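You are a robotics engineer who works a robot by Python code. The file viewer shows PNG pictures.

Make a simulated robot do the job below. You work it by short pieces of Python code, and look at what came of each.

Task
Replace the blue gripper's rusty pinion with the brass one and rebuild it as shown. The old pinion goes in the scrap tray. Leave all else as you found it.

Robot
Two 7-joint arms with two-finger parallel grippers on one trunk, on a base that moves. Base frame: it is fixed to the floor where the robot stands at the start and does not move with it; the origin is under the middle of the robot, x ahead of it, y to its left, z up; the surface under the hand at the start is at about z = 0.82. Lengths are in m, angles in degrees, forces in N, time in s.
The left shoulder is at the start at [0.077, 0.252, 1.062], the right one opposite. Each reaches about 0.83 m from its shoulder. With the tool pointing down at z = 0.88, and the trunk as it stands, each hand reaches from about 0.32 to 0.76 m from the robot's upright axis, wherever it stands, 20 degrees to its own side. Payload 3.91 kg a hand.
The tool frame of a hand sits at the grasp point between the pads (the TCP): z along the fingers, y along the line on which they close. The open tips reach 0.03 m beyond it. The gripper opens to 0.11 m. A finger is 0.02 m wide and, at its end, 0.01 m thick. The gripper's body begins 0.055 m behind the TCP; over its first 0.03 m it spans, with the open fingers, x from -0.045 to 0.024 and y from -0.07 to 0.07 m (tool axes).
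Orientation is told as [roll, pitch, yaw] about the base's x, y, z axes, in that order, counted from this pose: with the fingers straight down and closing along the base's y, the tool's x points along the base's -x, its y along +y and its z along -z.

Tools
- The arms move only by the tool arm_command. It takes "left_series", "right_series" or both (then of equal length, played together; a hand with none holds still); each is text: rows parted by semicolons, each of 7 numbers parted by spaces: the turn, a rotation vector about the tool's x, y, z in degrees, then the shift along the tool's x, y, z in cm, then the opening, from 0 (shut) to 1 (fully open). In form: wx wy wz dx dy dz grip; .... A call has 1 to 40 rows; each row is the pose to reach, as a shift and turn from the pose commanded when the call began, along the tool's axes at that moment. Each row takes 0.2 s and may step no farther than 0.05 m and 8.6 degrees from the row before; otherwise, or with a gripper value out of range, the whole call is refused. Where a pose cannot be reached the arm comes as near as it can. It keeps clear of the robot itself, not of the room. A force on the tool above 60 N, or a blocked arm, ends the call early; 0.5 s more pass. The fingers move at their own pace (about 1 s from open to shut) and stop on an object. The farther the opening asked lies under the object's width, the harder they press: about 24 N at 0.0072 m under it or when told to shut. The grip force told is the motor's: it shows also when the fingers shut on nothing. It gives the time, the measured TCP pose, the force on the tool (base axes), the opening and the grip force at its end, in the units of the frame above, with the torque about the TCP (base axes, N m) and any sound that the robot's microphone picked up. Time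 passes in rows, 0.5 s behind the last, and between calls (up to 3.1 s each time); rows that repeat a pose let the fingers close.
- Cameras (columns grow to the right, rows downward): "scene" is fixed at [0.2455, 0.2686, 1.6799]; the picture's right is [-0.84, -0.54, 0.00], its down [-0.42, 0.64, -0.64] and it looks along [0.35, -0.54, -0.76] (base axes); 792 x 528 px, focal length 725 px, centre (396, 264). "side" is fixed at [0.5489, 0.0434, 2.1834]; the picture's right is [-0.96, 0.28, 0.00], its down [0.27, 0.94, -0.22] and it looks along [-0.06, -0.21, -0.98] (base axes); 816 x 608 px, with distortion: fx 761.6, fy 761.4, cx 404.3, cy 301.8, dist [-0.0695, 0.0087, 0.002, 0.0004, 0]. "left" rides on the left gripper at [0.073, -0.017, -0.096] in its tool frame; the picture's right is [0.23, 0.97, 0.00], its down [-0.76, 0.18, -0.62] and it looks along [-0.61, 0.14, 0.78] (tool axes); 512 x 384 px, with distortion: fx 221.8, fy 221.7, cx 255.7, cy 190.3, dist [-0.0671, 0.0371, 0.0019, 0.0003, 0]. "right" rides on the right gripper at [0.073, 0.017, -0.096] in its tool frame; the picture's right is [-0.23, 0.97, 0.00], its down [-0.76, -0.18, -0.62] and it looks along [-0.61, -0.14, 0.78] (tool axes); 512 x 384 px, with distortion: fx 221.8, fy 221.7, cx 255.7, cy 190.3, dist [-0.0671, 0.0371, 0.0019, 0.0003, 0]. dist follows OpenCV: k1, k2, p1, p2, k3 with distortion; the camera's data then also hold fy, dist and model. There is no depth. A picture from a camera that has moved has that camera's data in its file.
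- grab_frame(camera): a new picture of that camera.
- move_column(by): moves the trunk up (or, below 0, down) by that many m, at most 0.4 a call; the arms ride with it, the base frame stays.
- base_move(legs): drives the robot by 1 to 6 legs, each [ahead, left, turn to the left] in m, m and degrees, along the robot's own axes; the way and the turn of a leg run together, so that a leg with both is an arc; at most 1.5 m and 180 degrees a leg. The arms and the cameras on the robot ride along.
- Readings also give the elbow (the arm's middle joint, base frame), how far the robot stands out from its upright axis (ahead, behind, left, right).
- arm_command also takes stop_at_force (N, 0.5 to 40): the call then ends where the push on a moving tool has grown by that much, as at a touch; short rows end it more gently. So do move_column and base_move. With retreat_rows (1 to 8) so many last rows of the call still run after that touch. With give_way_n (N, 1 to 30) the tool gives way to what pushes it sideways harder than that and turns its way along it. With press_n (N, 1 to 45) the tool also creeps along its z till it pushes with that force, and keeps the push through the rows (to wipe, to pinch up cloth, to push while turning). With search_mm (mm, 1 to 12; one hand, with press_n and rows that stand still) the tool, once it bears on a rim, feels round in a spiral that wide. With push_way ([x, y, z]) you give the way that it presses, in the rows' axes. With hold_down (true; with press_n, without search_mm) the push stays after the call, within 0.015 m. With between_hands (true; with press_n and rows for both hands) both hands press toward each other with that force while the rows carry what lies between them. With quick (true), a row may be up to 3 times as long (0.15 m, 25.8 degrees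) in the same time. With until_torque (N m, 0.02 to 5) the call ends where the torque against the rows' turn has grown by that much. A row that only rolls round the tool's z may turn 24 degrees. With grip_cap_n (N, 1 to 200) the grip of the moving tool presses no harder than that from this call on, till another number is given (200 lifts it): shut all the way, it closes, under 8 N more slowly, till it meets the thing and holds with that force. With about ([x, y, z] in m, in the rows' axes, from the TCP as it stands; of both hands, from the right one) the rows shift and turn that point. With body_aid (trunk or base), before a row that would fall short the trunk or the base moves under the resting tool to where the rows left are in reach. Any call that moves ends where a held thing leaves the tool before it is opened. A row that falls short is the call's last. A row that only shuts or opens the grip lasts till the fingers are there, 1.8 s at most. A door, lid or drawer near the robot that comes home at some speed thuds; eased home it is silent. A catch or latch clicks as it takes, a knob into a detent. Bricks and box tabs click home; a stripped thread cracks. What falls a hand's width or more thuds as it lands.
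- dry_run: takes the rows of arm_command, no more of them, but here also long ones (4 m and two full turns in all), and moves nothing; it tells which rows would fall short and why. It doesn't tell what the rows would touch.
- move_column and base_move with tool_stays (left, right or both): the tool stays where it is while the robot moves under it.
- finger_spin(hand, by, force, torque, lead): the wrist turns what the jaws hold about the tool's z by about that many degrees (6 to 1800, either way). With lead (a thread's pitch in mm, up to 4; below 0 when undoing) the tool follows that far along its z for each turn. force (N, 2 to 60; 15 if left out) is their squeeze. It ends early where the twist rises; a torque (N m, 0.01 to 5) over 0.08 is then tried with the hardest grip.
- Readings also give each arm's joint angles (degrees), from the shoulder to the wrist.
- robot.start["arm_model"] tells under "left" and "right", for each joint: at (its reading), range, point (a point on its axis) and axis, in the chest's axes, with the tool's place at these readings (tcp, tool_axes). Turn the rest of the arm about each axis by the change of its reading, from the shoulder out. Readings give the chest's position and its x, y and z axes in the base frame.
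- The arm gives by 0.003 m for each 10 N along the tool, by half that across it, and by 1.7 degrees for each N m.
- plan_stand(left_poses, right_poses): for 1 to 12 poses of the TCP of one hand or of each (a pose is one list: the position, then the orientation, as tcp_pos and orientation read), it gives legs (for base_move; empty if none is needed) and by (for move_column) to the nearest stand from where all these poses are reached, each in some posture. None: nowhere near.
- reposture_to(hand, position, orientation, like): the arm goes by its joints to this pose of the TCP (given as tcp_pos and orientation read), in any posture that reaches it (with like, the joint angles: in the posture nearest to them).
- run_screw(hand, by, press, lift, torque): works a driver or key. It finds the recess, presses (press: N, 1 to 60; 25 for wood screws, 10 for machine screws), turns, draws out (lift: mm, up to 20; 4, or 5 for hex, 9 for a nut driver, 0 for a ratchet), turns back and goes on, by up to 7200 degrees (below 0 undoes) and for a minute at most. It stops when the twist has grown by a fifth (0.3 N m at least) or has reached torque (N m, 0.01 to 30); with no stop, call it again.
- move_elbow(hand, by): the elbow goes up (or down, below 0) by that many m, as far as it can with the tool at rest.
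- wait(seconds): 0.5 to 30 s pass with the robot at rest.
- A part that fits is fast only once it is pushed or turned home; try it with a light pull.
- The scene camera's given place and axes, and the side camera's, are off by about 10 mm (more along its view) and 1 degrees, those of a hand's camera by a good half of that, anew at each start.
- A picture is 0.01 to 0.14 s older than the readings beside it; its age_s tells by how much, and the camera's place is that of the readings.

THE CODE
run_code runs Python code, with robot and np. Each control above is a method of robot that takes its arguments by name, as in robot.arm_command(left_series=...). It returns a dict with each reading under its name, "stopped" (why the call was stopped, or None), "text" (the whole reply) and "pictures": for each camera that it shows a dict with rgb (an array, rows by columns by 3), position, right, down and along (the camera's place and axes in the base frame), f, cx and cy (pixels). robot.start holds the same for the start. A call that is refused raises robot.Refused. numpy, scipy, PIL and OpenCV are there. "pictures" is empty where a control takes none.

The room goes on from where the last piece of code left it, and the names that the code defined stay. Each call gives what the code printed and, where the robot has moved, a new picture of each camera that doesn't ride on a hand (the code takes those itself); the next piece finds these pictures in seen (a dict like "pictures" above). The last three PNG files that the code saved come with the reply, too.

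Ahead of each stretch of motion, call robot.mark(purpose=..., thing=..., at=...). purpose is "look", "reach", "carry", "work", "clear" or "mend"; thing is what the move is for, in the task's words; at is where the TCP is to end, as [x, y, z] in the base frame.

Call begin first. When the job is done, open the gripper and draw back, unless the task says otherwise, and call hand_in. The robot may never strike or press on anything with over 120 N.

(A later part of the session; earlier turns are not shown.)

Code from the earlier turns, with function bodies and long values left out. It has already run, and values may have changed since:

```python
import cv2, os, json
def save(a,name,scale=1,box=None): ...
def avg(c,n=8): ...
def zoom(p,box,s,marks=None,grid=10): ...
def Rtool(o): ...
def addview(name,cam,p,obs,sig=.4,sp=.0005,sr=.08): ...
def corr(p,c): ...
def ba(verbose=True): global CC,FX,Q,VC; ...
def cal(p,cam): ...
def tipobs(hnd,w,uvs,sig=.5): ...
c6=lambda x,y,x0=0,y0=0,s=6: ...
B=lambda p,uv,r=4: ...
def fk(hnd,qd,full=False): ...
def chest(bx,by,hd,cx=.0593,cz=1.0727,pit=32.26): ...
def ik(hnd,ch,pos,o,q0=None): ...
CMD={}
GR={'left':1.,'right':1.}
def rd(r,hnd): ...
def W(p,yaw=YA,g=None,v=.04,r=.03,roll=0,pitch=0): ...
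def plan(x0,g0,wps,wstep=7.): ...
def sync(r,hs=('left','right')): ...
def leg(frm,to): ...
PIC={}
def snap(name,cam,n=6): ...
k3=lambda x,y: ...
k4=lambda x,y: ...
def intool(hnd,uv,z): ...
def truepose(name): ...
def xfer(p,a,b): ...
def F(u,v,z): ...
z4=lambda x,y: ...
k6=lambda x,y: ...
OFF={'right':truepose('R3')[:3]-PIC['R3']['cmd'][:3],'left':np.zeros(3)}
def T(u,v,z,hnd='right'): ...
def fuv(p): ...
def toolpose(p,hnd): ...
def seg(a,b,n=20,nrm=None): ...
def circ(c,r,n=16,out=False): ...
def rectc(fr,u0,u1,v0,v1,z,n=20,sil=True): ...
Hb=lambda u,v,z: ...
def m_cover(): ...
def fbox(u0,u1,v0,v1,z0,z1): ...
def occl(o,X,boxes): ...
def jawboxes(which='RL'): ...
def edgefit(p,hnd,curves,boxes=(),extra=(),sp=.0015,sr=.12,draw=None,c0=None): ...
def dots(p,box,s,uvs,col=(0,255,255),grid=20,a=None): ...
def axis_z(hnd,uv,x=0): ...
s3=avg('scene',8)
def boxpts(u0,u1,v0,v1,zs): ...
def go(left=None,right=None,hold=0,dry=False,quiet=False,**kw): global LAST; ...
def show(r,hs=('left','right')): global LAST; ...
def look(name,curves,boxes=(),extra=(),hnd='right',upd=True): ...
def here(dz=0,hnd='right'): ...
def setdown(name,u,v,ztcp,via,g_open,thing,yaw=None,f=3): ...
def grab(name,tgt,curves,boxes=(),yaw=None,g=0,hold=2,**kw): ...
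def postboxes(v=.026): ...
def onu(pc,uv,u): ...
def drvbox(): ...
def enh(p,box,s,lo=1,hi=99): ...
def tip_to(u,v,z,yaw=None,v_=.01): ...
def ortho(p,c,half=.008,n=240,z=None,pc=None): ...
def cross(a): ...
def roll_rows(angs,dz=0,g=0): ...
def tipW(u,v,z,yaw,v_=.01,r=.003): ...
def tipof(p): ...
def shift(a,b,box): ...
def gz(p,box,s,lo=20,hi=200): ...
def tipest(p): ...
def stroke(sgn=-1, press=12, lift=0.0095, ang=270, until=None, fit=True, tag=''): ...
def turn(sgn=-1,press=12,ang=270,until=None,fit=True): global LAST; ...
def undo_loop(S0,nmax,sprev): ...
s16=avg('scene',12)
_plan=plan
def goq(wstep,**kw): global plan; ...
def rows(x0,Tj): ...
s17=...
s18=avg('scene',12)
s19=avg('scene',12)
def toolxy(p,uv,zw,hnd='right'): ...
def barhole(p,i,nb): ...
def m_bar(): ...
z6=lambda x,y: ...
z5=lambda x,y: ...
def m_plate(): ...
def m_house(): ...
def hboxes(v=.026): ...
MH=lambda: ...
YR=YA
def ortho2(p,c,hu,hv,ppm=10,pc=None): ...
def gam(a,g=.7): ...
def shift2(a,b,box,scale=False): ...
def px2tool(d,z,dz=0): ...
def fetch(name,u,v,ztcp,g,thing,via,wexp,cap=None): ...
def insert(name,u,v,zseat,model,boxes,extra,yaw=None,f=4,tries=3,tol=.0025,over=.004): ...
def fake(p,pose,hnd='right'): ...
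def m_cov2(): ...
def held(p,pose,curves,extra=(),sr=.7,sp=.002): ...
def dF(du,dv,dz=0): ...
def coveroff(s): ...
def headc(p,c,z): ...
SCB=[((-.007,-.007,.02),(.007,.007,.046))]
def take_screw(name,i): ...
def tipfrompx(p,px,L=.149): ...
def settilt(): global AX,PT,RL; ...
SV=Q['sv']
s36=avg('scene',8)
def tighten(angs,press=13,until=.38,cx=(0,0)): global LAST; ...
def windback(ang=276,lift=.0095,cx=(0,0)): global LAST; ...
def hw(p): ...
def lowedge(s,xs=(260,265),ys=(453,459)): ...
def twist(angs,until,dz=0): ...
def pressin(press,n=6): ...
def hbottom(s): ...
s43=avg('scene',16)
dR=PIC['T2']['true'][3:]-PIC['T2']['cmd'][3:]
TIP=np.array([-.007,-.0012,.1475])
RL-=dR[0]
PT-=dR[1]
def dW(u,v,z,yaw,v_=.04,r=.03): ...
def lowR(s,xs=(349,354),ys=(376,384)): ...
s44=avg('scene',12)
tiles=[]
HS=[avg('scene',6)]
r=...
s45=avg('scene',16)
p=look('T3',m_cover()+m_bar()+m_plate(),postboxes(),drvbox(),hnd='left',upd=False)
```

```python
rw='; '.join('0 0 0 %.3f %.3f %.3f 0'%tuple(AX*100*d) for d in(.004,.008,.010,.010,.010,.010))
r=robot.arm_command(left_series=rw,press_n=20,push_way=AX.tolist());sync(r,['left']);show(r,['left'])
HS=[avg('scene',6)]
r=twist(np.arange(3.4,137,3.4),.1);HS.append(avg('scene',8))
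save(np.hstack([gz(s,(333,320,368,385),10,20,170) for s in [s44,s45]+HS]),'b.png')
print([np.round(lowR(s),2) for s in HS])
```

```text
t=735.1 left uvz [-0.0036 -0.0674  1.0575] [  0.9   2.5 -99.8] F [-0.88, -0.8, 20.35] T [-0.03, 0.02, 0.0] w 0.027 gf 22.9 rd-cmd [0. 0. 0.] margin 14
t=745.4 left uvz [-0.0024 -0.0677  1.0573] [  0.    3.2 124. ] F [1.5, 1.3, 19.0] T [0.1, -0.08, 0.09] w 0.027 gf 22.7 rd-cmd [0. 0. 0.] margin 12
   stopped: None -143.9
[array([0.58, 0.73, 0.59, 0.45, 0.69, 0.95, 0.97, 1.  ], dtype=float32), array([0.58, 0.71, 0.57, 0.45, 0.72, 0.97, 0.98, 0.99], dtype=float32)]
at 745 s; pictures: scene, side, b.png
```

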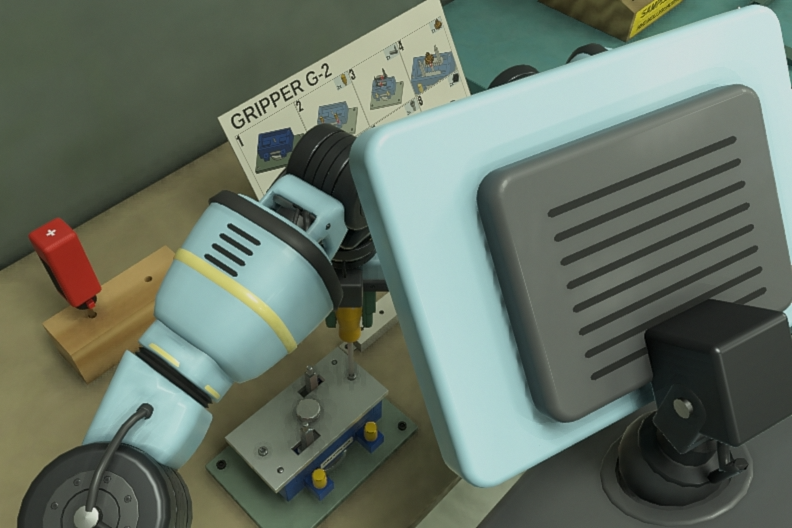

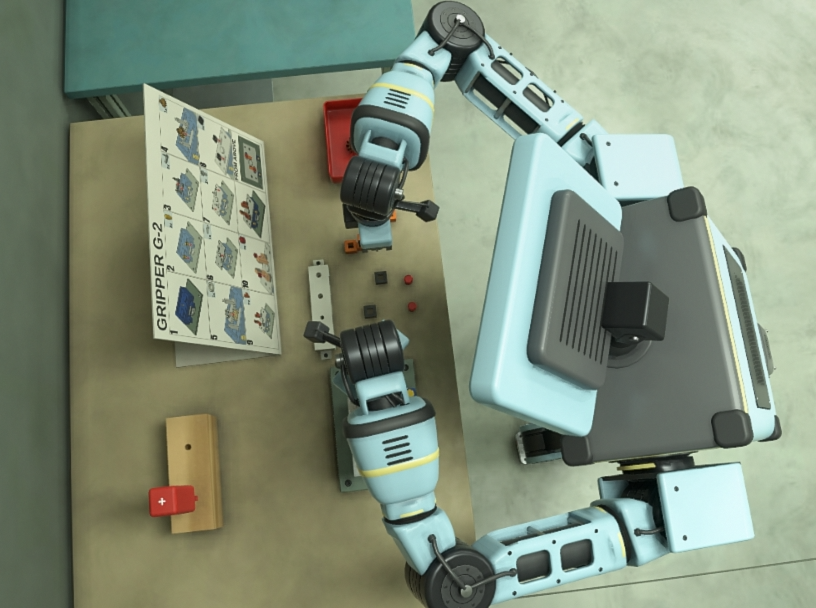

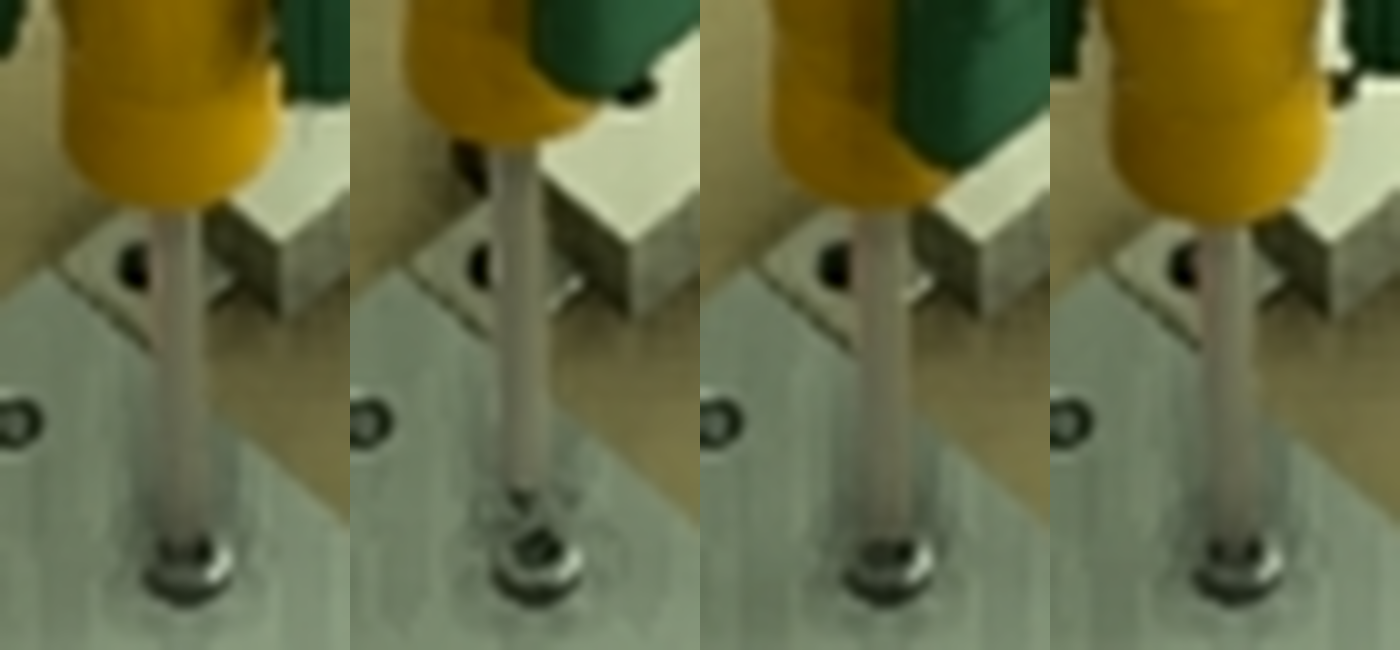

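```python
HS=[];tz=[.09]
for i in range(8):
    r=twist([1.5],.3);HS.append(avg('scene',3));tz.append(r['left_ft_torque'][2])
    if r['stopped'] or tz[-1]>=.28 or (len(tz)>2 and max(tz[-2:])<.05): break
print(tz)
save(np.hstack([gz(s,(338,330,364,385),7,20,170) for s in HS]),'b.png')
```

```text
t=745.8 left uvz [-0.0031 -0.0661  1.0567] [  0.    2.9 122.6] F [0.3, 1.6, 16.7] T [0.16, -0.07, 0.03] w 0.027 gf 23.5 rd-cmd [0. 0. 0.] margin 12
   stopped: None -145.6
t=746.3 left uvz [-0.0032 -0.0665  1.0567] [  0.    2.9 121.2] F [0.0, 1.6, 16.9] T [0.16, -0.08, 0.06] w 0.027 gf 22.6 rd-cmd [0. 0. 0.] margin 12
   stopped: None -147.0
t=746.8 left uvz [-0.0036 -0.0658  1.0567] [ -0.1   3.2 119.8] F [0.0, 0.7, 15.7] T [0.1, -0.11, -0.01] w 0.027 gf 23.3 rd-cmd [0. 0. 0.] margin 12
   stopped: None -148.3
t=747.2 left uvz [-0.003  -0.066   1.0567] [  0.    3.  118.3] F [0.1, 0.7, 16.0] T [0.09, -0.08, 0.0] w 0.027 gf 23.2 rd-cmd [0. 0. 0.] margin 12
   stopped: None -149.9
[0.09, 0.03, 0.06, -0.01, 0.0]
at 747 s; pictures: scene, side, b.png
```

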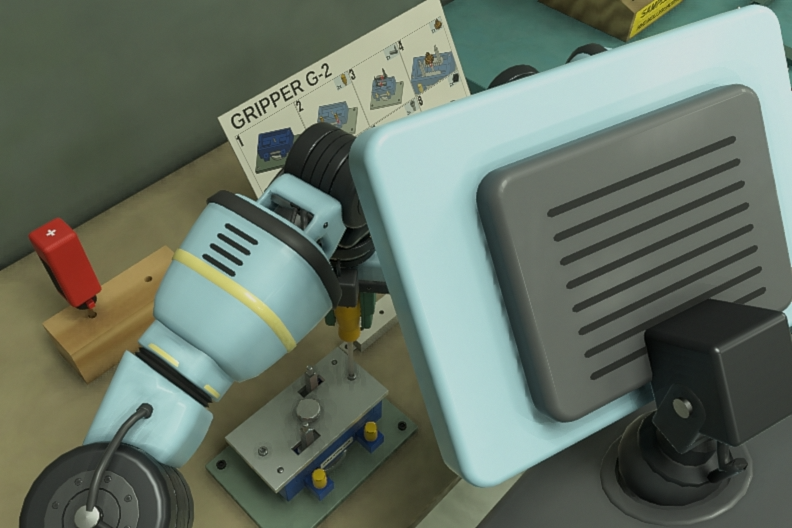

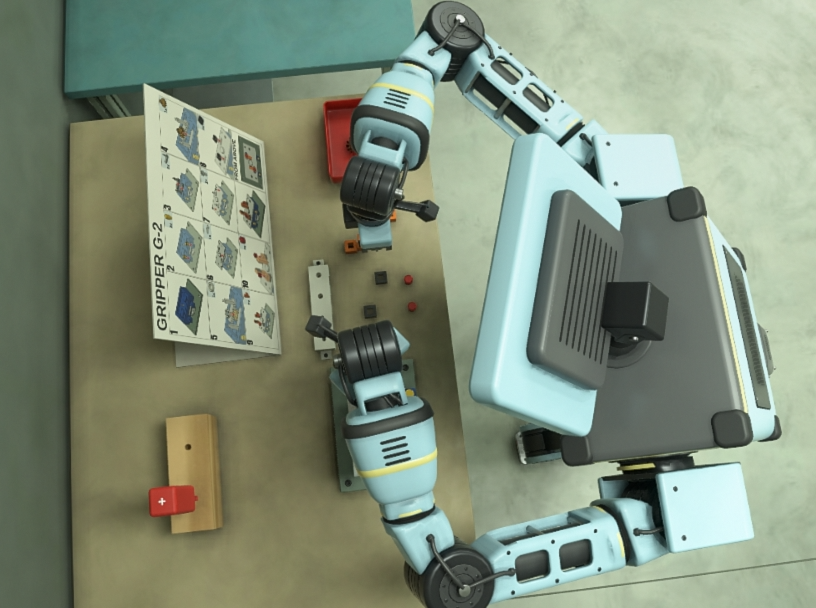

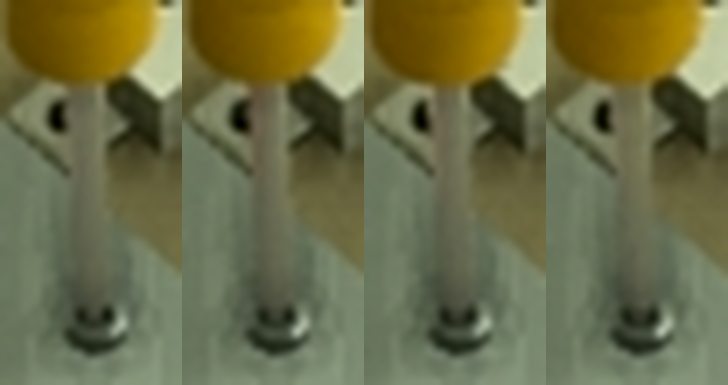

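```python
CMD['left']=np.r_[F(-.003,-.0665,1.0567-.0077),0.2,3.0,-241.7]
Lp=[W(here(.018,'left'),-241.7,v=.009,r=.005,roll=0.2,pitch=2.9),dW(0,-.03,.94,-215,v_=.03,r=.02),dW(0,.12,.945,-110,v_=.04,r=.04),dW(-.03,.31,.93,50,v_=.04)]
Rp=[W(T(-.02,-.22,1.0),YR,.2,v=.009,r=.03),W(T(0,-SV,.985),YR,.18,v=.025,r=.02),W(T(0,-SV,.952),YR,v=.012)]
a=_plan(CMD['left'],GR['left'],Lp,20);b=_plan(CMD['right'],GR['right'],Rp,20)
N=max(len(a),len(b));dd=[np.linalg.norm((a[min(i,len(a)-1),:2]-b[min(i,len(b)-1),:2])) for i in range(N)];print(len(a),len(b),np.round(dd,2))
assert min(dd)>.22
s=goq(20,left=Lp,right=Rp,dry=True);assert 'every row' in s
robot.mark(purpose='reach',thing='right cover screw',at=F(0,-SV,.942).tolist())
r=goq(20,left=Lp,right=Rp)
p=look('tR_pre',m_cov2()+m_bar()+m_plate(),postboxes(),SCB)
def recess(p,v,z=.9122,half=.007,n=350):
    a=ortho(p,F(0,v,z),half,n).astype(float);l,h=np.percentile(a,[1,99]);return cross(np.clip((a-l)/(h-l)*255,0,255).astype(np.uint8))
q=PIC['scR_spin2'];q['cal']=cal(q,'right')
save(np.hstack([recess(PIC['spR_up'],-SV),recess(q,-SV),recess(p,-SV)]),'a.png')
s46=avg('scene',12)
save(np.hstack([gz(s,(342,366,360,384),17,20,170) for s in [s16,s36,s45,s46]]),'b.png')
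```

```text
18 19 [0.23 0.22 0.23 0.25 0.27 0.29 0.31 0.32 0.34 0.34 0.34 0.34 0.34 0.34 0.34 0.35 0.37 0.38 0.38]
19 rows: every row is in reach
t=751.2 left uvz [-0.0293  0.3091  1.0795] [ 0.7  2.4 49.8] F [0.2, -1.2, -0.2] T [-0.02, -0.01, -0.02] w 0.027 gf 22.6 rd-cmd [ 3.  -1.6  0.4] margin 6
t=751.2 right uvz [-0.0009 -0.0696  0.9564] [-0.1  0.1 -9.9] F [-1.3, 0.2, 0.4] T [-0.02, 0.01, 0.0] w 0.0207 gf 0.2 rd-cmd [-0.3 -1.6  1.4] margin 20
fit n=112 med 0.20 px sd [0.3 0.5 0.2]  uvz [-0.0009 -0.0696  0.955 ] ang [-0.22  0.33 -9.78]  true-cmd [-0.2 -1.5  0. ]  rd-cmd [-0.3 -1.6  1.4]
at 751 s; pictures: scene, side, a.png, b.png
```

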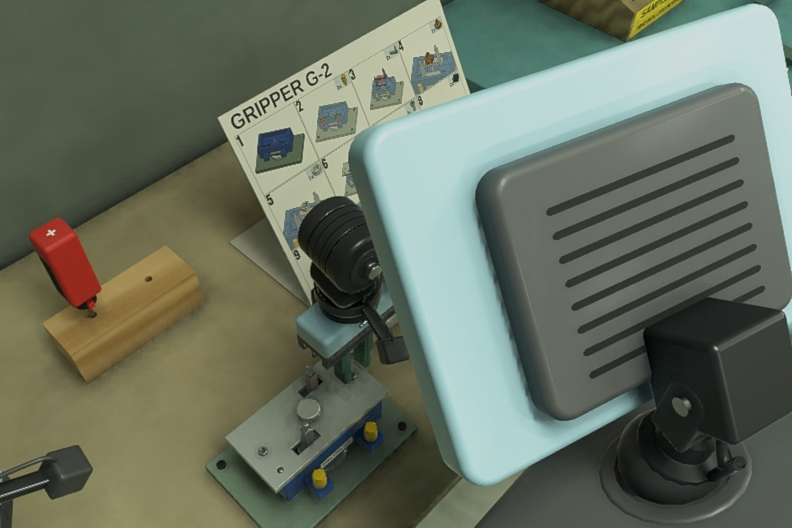

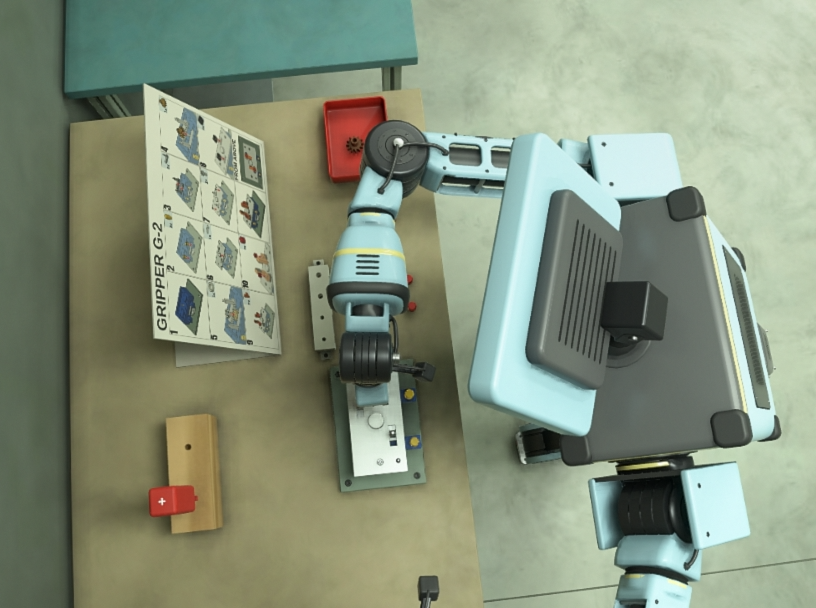

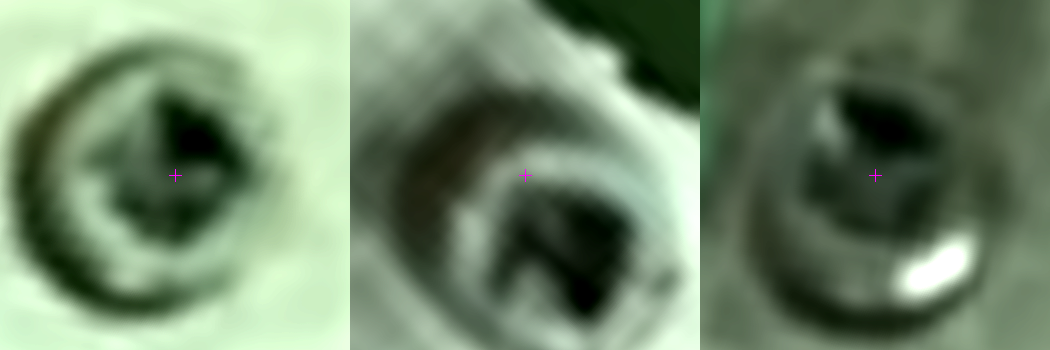

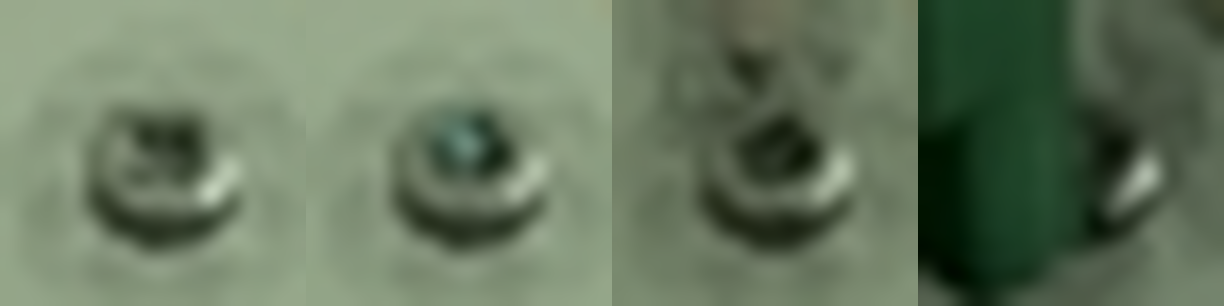

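```python
def headgrip(v,name,yaw=YR):
    z=CMD['right'][2]+OFF['right'][2]
    r=go(right=[W(T(0,v,.946),yaw,v=.005,r=0)],quiet=True,stop_at_force=3)
    p=look(name+'_low',m_cov2()+m_bar()+m_plate(),postboxes(),SCB)
    if not r['stopped']: r=go(right=[W(T(0,v,.9385),yaw,v=.0015)],stop_at_force=2)
    p=look(name+'_on',m_cov2()+m_bar()+m_plate(),postboxes(),SCB)
    r=go(right=[W(here(),yaw,0)],hold=2,grip_cap_n=200)
    p2=look(name+'_grip',m_cov2()+m_bar()+m_plate(),postboxes(),SCB,upd=False)
    return r,p,p2
robot.mark(purpose='work',thing='right cover screw',at=F(0,-SV,.941).tolist())
r,p,p2=headgrip(-SV,'tR')
assert .006<r['right_grip_width']<.011
r=robot.arm_command(right_series=roll_rows(np.arange(2.5,46,2.5)),until_torque=.12);show(r,['right']);print(r['stopped'])
CMD['right'][5]=r['right_orientation'][2]
p3=look('tR_tw',m_cov2()+m_bar()+m_plate(),postboxes(),SCB,upd=False)
save(np.hstack([recess(x,-SV) for x in (PIC['tR_pre'],p,p2,p3)]),'a.png')
save(np.hstack([enh(x,(228,125,280,175),9) for x in (p,p2,p3)]),'b.png')
```

```text
fit n=106 med 0.12 px sd [0.3 0.6 0.2]  uvz [ 0.0004 -0.0668  0.9463] ang [-0.32  0.67 -9.65]  true-cmd [ 0.2 -0.8  0.4]  rd-cmd [-1.  -0.3  1.7]
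t=753.9 right uvz [-0.0017 -0.0672  0.9432] [-0.1  0.  -9.9] F [-0.9, -0.3, 0.3] T [0.03, -0.02, 0.01] w 0.0207 gf 0.1 rd-cmd [-1.7 -0.6  0.2] margin 21
   | stopped in row 7 (right hand): the force on the tool changed by as much as was asked; the commanded pose now lies on the row's line, as far along as the tool got
fit n=99 med 0.13 px sd [0.3 0.5 0.2]  uvz [-0.0001 -0.0676  0.9413] ang [-0.29  0.68 -9.65]  true-cmd [-0.2 -1.3 -1.8]  rd-cmd [-1.7 -0.6  0.2]
t=754.8 right uvz [-0.0018 -0.0669  0.9432] [-0.1  0.  -9.9] F [0.26, 0.34, 0.19] T [-0.07, 0.0, -0.02] w 0.0095 gf 24.2 rd-cmd [-1.7 -0.3  0.2] margin 21
fit n=94 med 0.13 px sd [0.3 0.6 0.2]  uvz [-0.0001 -0.0674  0.9413] ang [-0.27  0.68 -9.59]  true-cmd [-0.1 -1.  -1.7]  rd-cmd [-1.7 -0.3  0.2]
t=758.8 right uvz [-0.0018 -0.0669  0.9433] [ -0.4   0.1 -33.1] F [-0.5, 0.4, -0.1] T [0.0, 0.0, -0.04] w 0.0098 gf 24.0 rd-cmd [-1.7 -0.3  0.3] margin 21
   | stopped in row 10 (right hand): the torque grew by the amount asked; the commanded pose is now the measured one
stopped in row 10 (right hand): the torque grew by the amount asked; the commanded pose is now the measured one
fit n=40 med 0.31 px sd [0.4 0.3 0.4]  uvz [ 0.0006 -0.0664  0.9415] ang [ -0.77   0.24 -32.52]  true-cmd [ 0.8 -0.2 -1.6]  rd-cmd [-1.7 -0.3  0.3]
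at 759 s; pictures: scene, side, a.png, b.png
```

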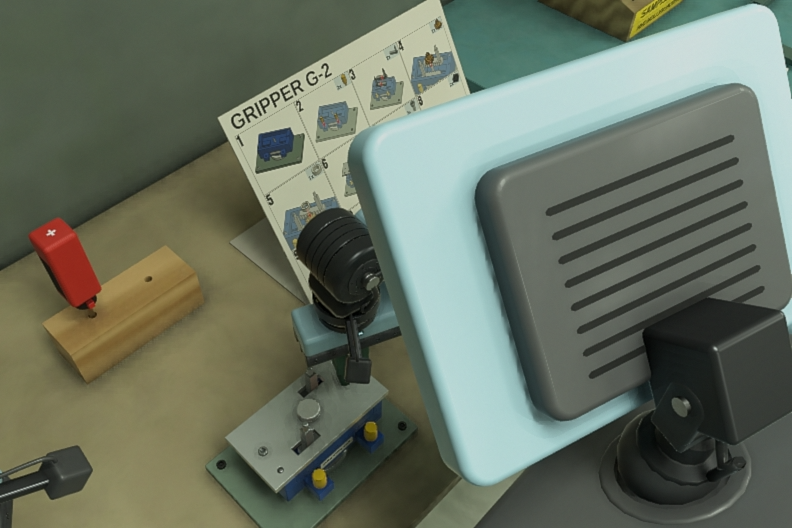

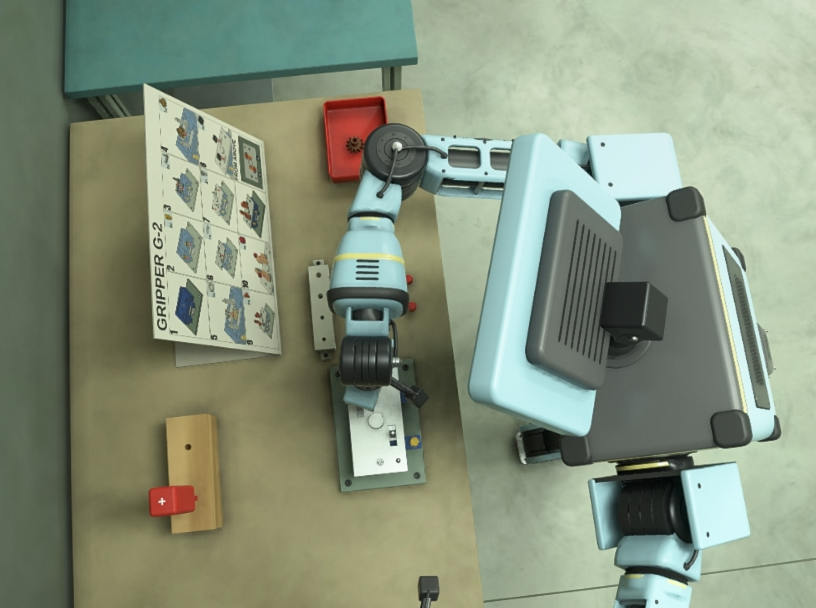

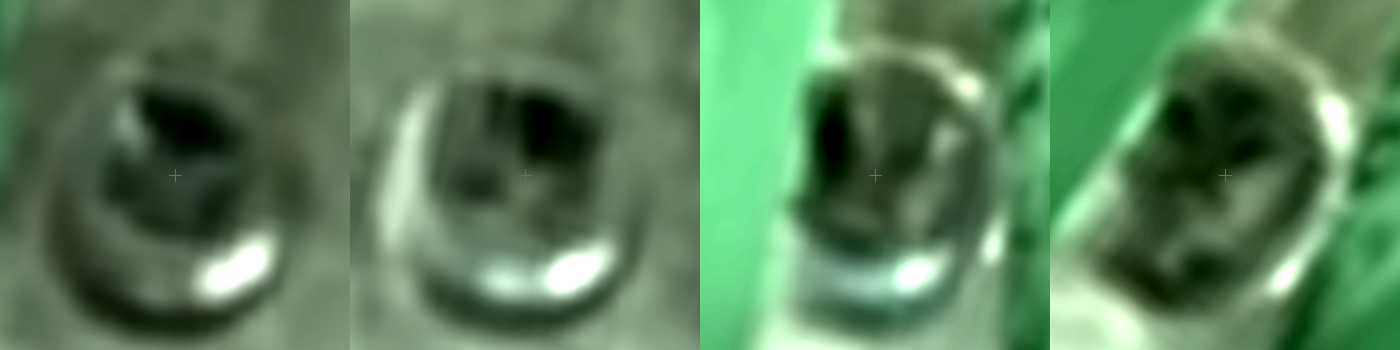

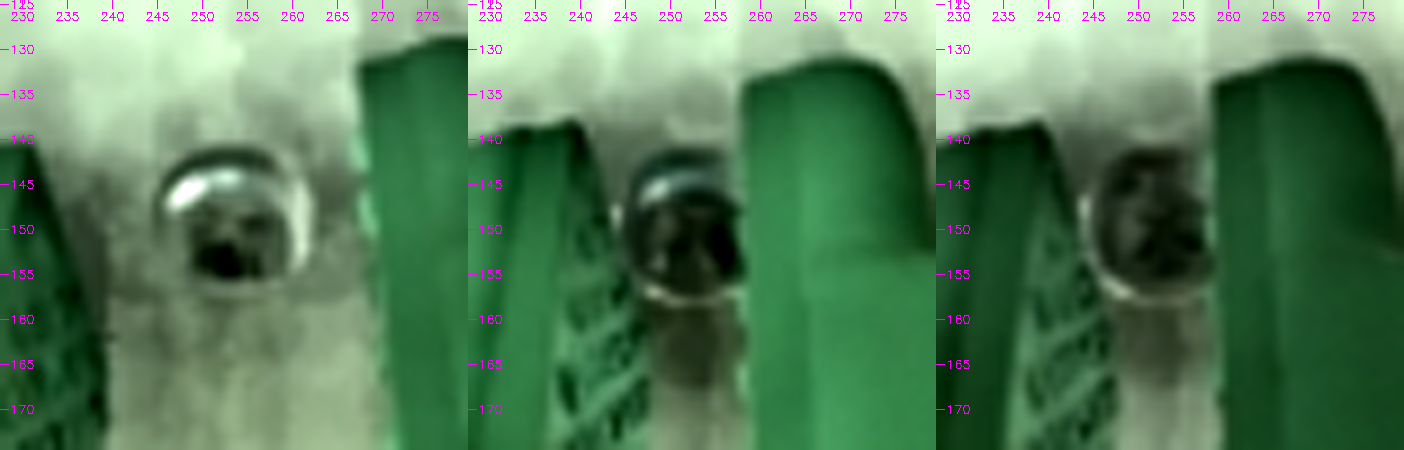

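```python
tz=[]
for i in range(4):
    r=robot.arm_command(right_series=roll_rows([2.5,5,7.5]),until_torque=.3);show(r,['right']);tz.append(r['right_ft_torque'][2])
    if r['stopped']: break
CMD['right'][5]=r['right_orientation'][2]
print(tz)
p4=snap('tR_tw2','right',8)
save(np.hstack([enh(x,(236,135,268,167),14) for x in (p2,p3,p4)]),'b.png')
```

```text
t=759.6 right uvz [-0.0015 -0.0671  0.9434] [ -0.7   0.1 -40.2] F [-3.1, -1.6, 0.5] T [-0.07, 0.05, 0.09] w 0.0095 gf 24.2 rd-cmd [-1.4 -0.5  0.4] margin 21
t=760.4 right uvz [-0.0014 -0.0674  0.9434] [ -0.5  -0.1 -47.8] F [-0.6, -2.8, 1.3] T [-0.09, 0.07, 0.01] w 0.0095 gf 24.4 rd-cmd [-1.4 -0.8  0.4] margin 21
t=761.2 right uvz [-0.0012 -0.0675  0.9434] [ -0.8  -0.2 -55.2] F [-2.2, -2.9, 1.4] T [-0.01, 0.06, 0.05] w 0.0094 gf 24.0 rd-cmd [-1.2 -1.   0.4] margin 21
t=762.0 right uvz [-0.0015 -0.0674  0.9434] [ -0.6  -0.1 -62.7] F [-1.9, -2.8, 0.1] T [-0.07, 0.06, 0.06] w 0.0095 gf 24.2 rd-cmd [-1.5 -0.8  0.4] margin 21
[0.09, 0.01, 0.05, 0.06]
at 762 s; pictures: scene, side, b.png
```

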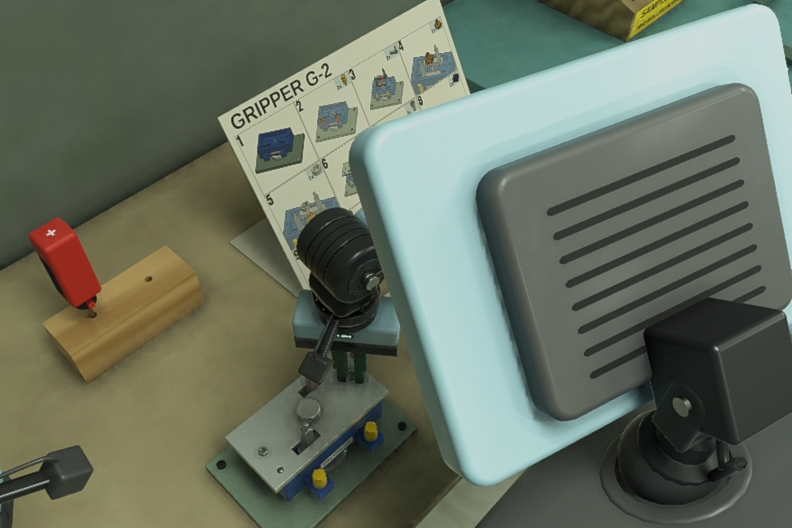

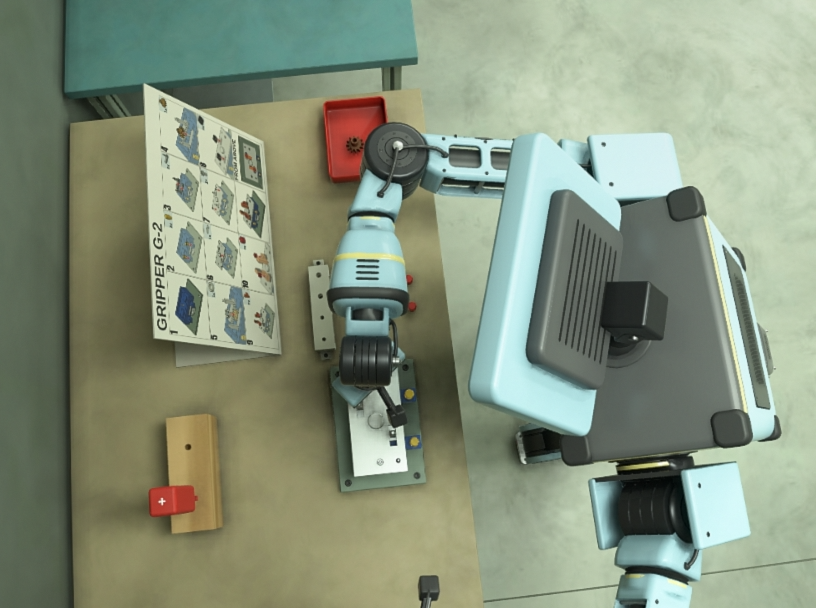

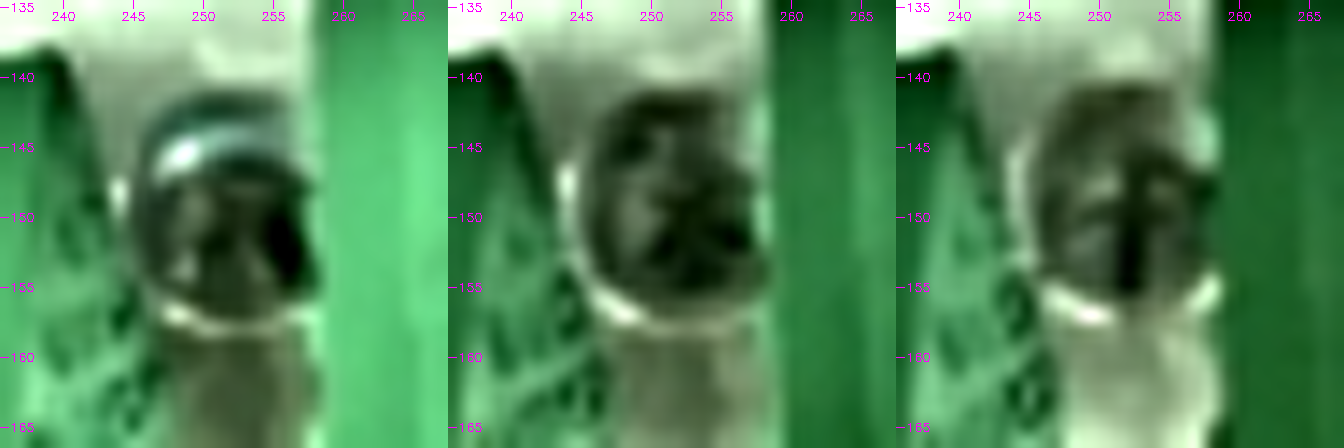

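```python
def rec2(k,v,z=.9122):
    p=PIC[k]
    if 'cal' not in p: p['cal']=cal(p,'right' if k[0] not in 'DTL' else 'left')
    a=recess(p,v,z,.007,250);cv2.putText(a,k,(5,15),0,.5,(255,0,0),1);return a
r1=[rec2(k,SV) for k in ['capL_grip','jawL_pre','jawL_grip','spL_pre','spL_grip','spL_up']]
r2=[rec2(k,SV) for k in ['scL_spin2','scR_grip2','scR2_in','tR_pre','tR_low','tR_on']]
r3=[rec2(k,-SV) for k in ['capR_grip','jawR_pre','jawR_grip','spR_pre','spR_grip','spR_up']]
r4=[rec2(k,-SV) for k in ['scR_spin2','T2b','T3','tR_pre','tR_low','tR_on']]
save(np.vstack([np.hstack(x) for x in (r1,r2,r3,r4)]),'a.png')
```

```text
code114:12: RuntimeWarning: invalid value encountered in divide
  a=ortho(p,F(0,v,z),half,n).astype(float);l,h=np.percentile(a,[1,99]);return cross(np.clip((a-l)/(h-l)*255,0,255).astype(np.uint8))
code114:12: RuntimeWarning: invalid value encountered in cast
  a=ortho(p,F(0,v,z),half,n).astype(float);l,h=np.percentile(a,[1,99]);return cross(np.clip((a-l)/(h-l)*255,0,255).astype(np.uint8))
at 762 s; pictures: a.png
```

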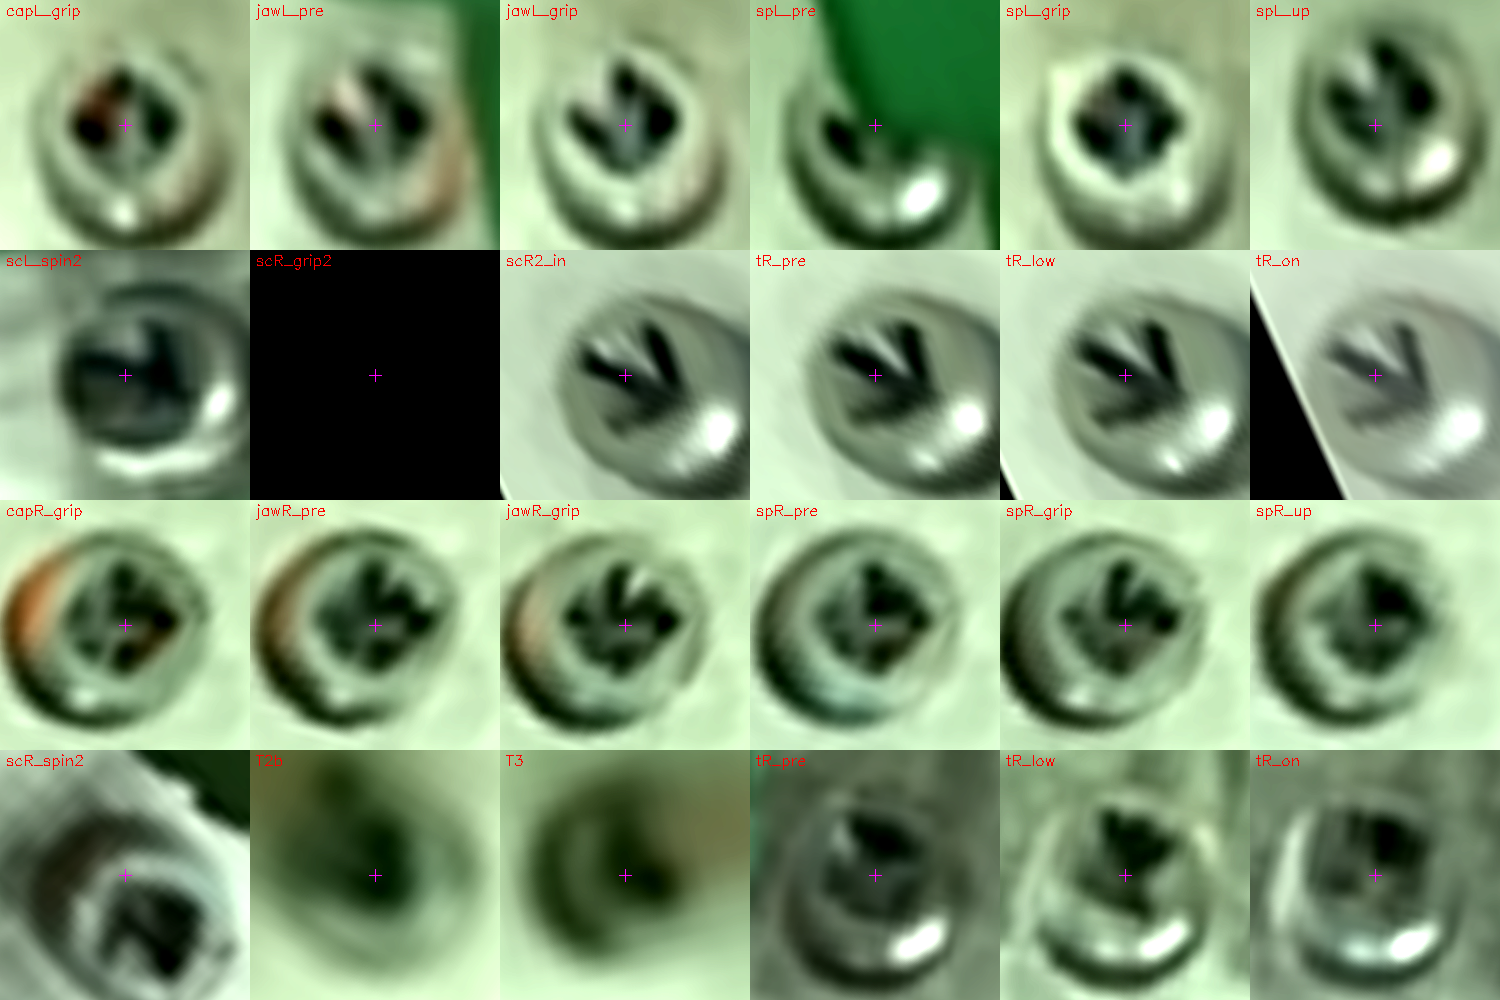

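```python
for k in ['L1','L2','L3','L4','L5']:
    print(k,PIC[k]['cmd'],PIC[k]['w'])
save(np.vstack([np.hstack([gam(PIC[k]['rgb']) for k in ks_]) for ks_ in (['L1','L2','L3'],['L4','L5','Dp'])]),'a.png')
st=robot.start['pictures']
save(np.hstack([zoom(s3,(10,170,220,390),4,grid=0),cv2.resize(zoom(st['side'],(120,390,250,550),5,grid=0),(715,880))]),'b.png')
```

```text
L1 [  0.6965  -0.0587   1.1222   0.1      0.     -16.8   ] 0.1101
L2 [ 0.879 -0.096  1.06   0.     0.    79.7  ] 0.0611
L3 [ 0.8745 -0.0948  0.9727  0.      0.     79.85  ] 0.0464
L4 [ 0.8745 -0.0948  0.9727  0.      0.     79.85  ] 0.0273
L5 [  0.5597   0.2705   1.0713  -0.2      0.     -10.1   ] 0.0273
at 762 s; pictures: a.png, b.png
```

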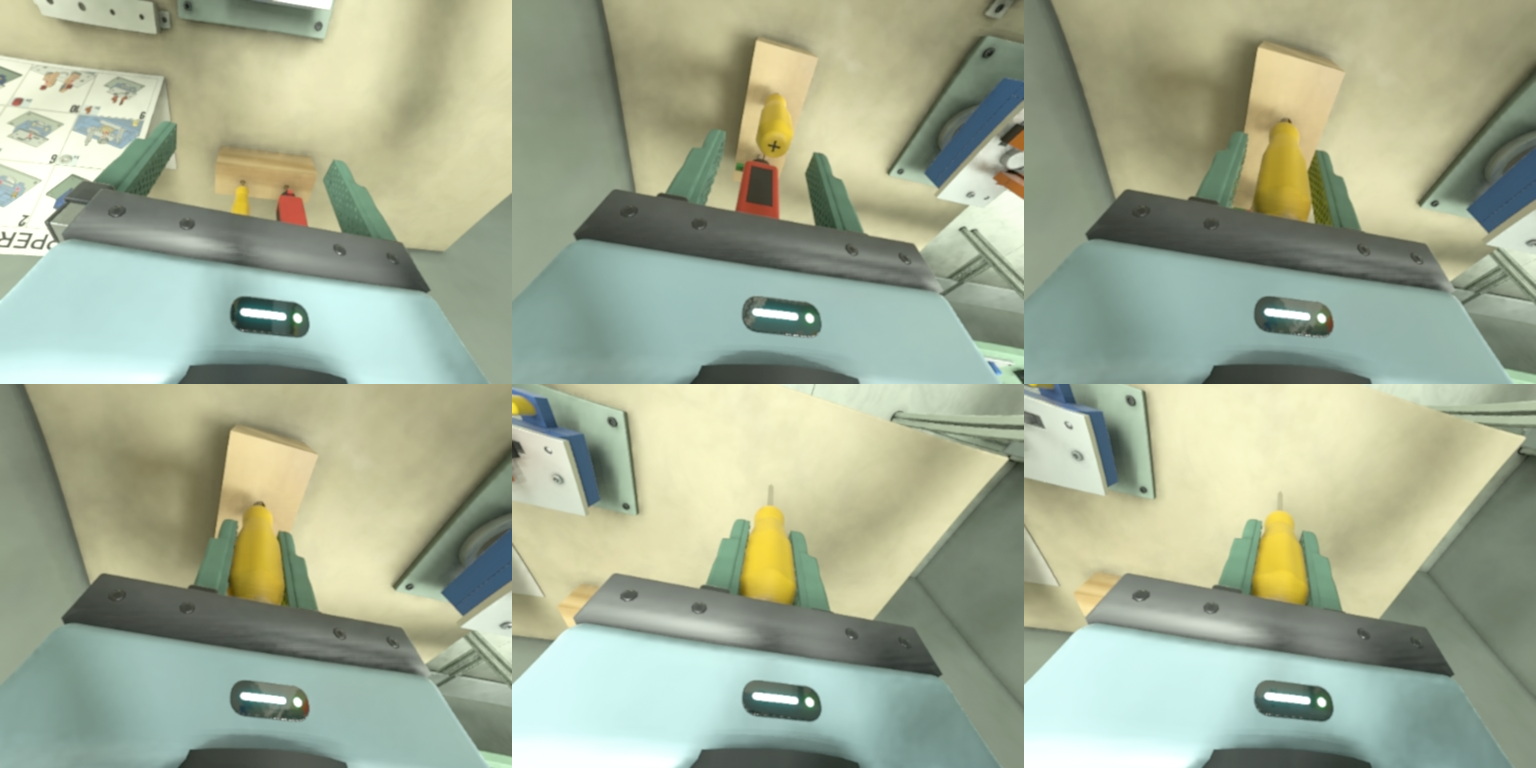

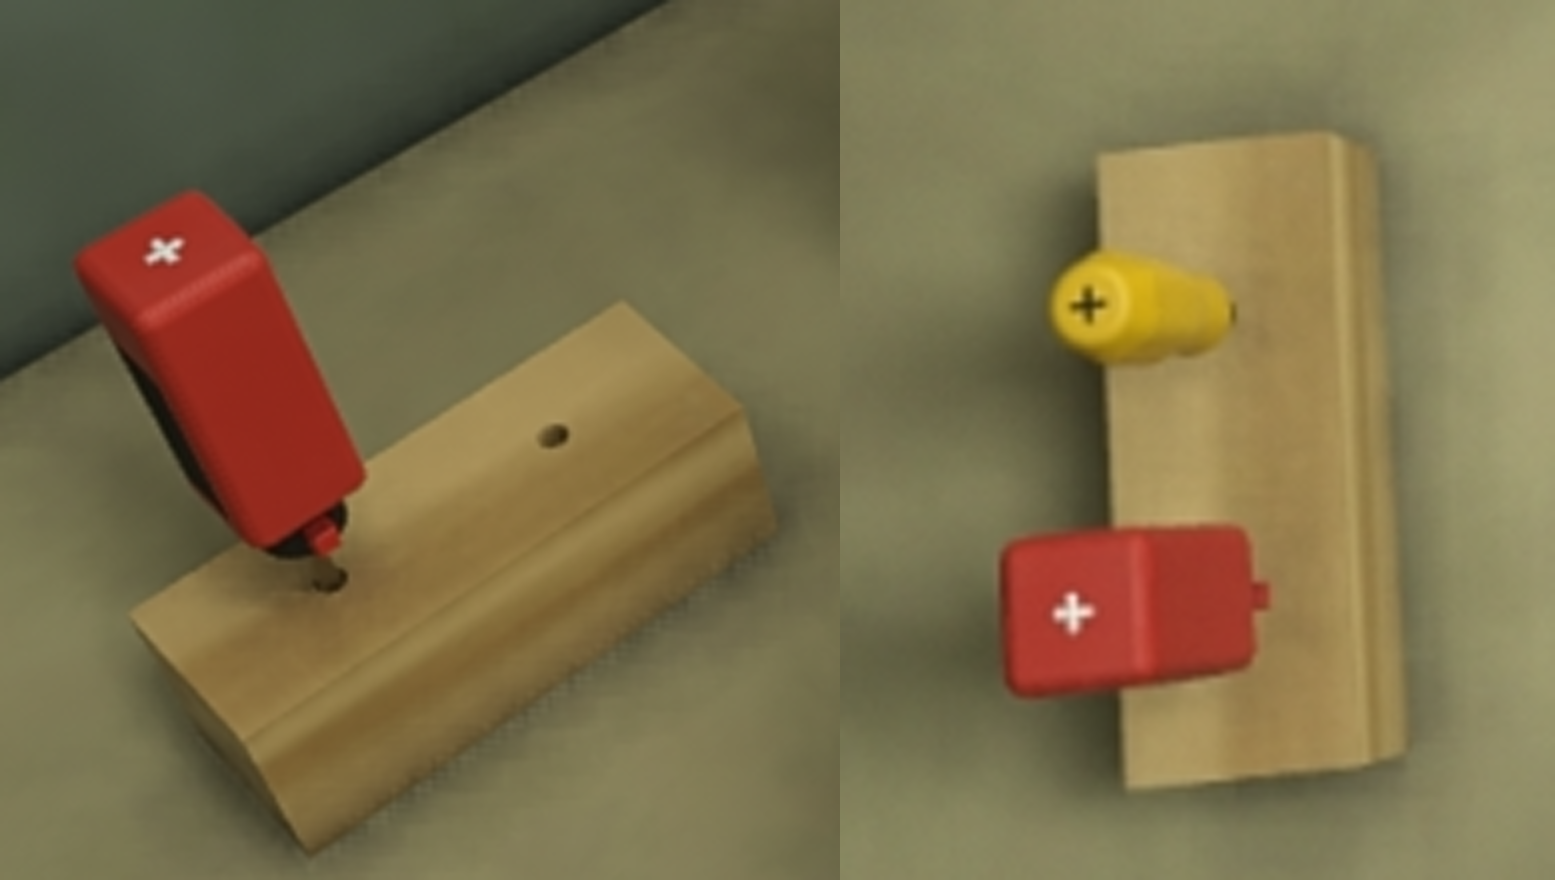

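```python
def post(k,u,v,z,half=.012):
    p=PIC[k];a=ortho(p,F(u,v,z),half,288);a=gam(a)
    for d in(-5,5):
        c=int(144+d*12);cv2.line(a,(c,0),(c,12),(255,0,255),1);cv2.line(a,(0,c),(12,c),(255,0,255),1)
    cv2.putText(a,k,(5,282),0,.5,(255,0,0),1);return cross(a)
kk=['spR_up','spL_up','scR2_in','tR_pre','tR_on']
save(np.vstack([np.hstack([post(k,u,v,z) for k in kk]) for u,v,z in[(.025,-.0265,.951),(.025,-.0265,.941),(-.025,.026,.951),(-.025,.026,.941)]]),'a.png')
save(np.vstack([np.hstack([gam(PIC[k]['rgb'][:270]) for k in ks_]) for ks_ in (['spR_grip','spR_up','spR_left'],['spL_grip','spL_up','spL_left'],['tR_pre','jawR_grip','jawL_grip'])]),'b.png')
```

```text
at 762 s; pictures: a.png, b.png
```

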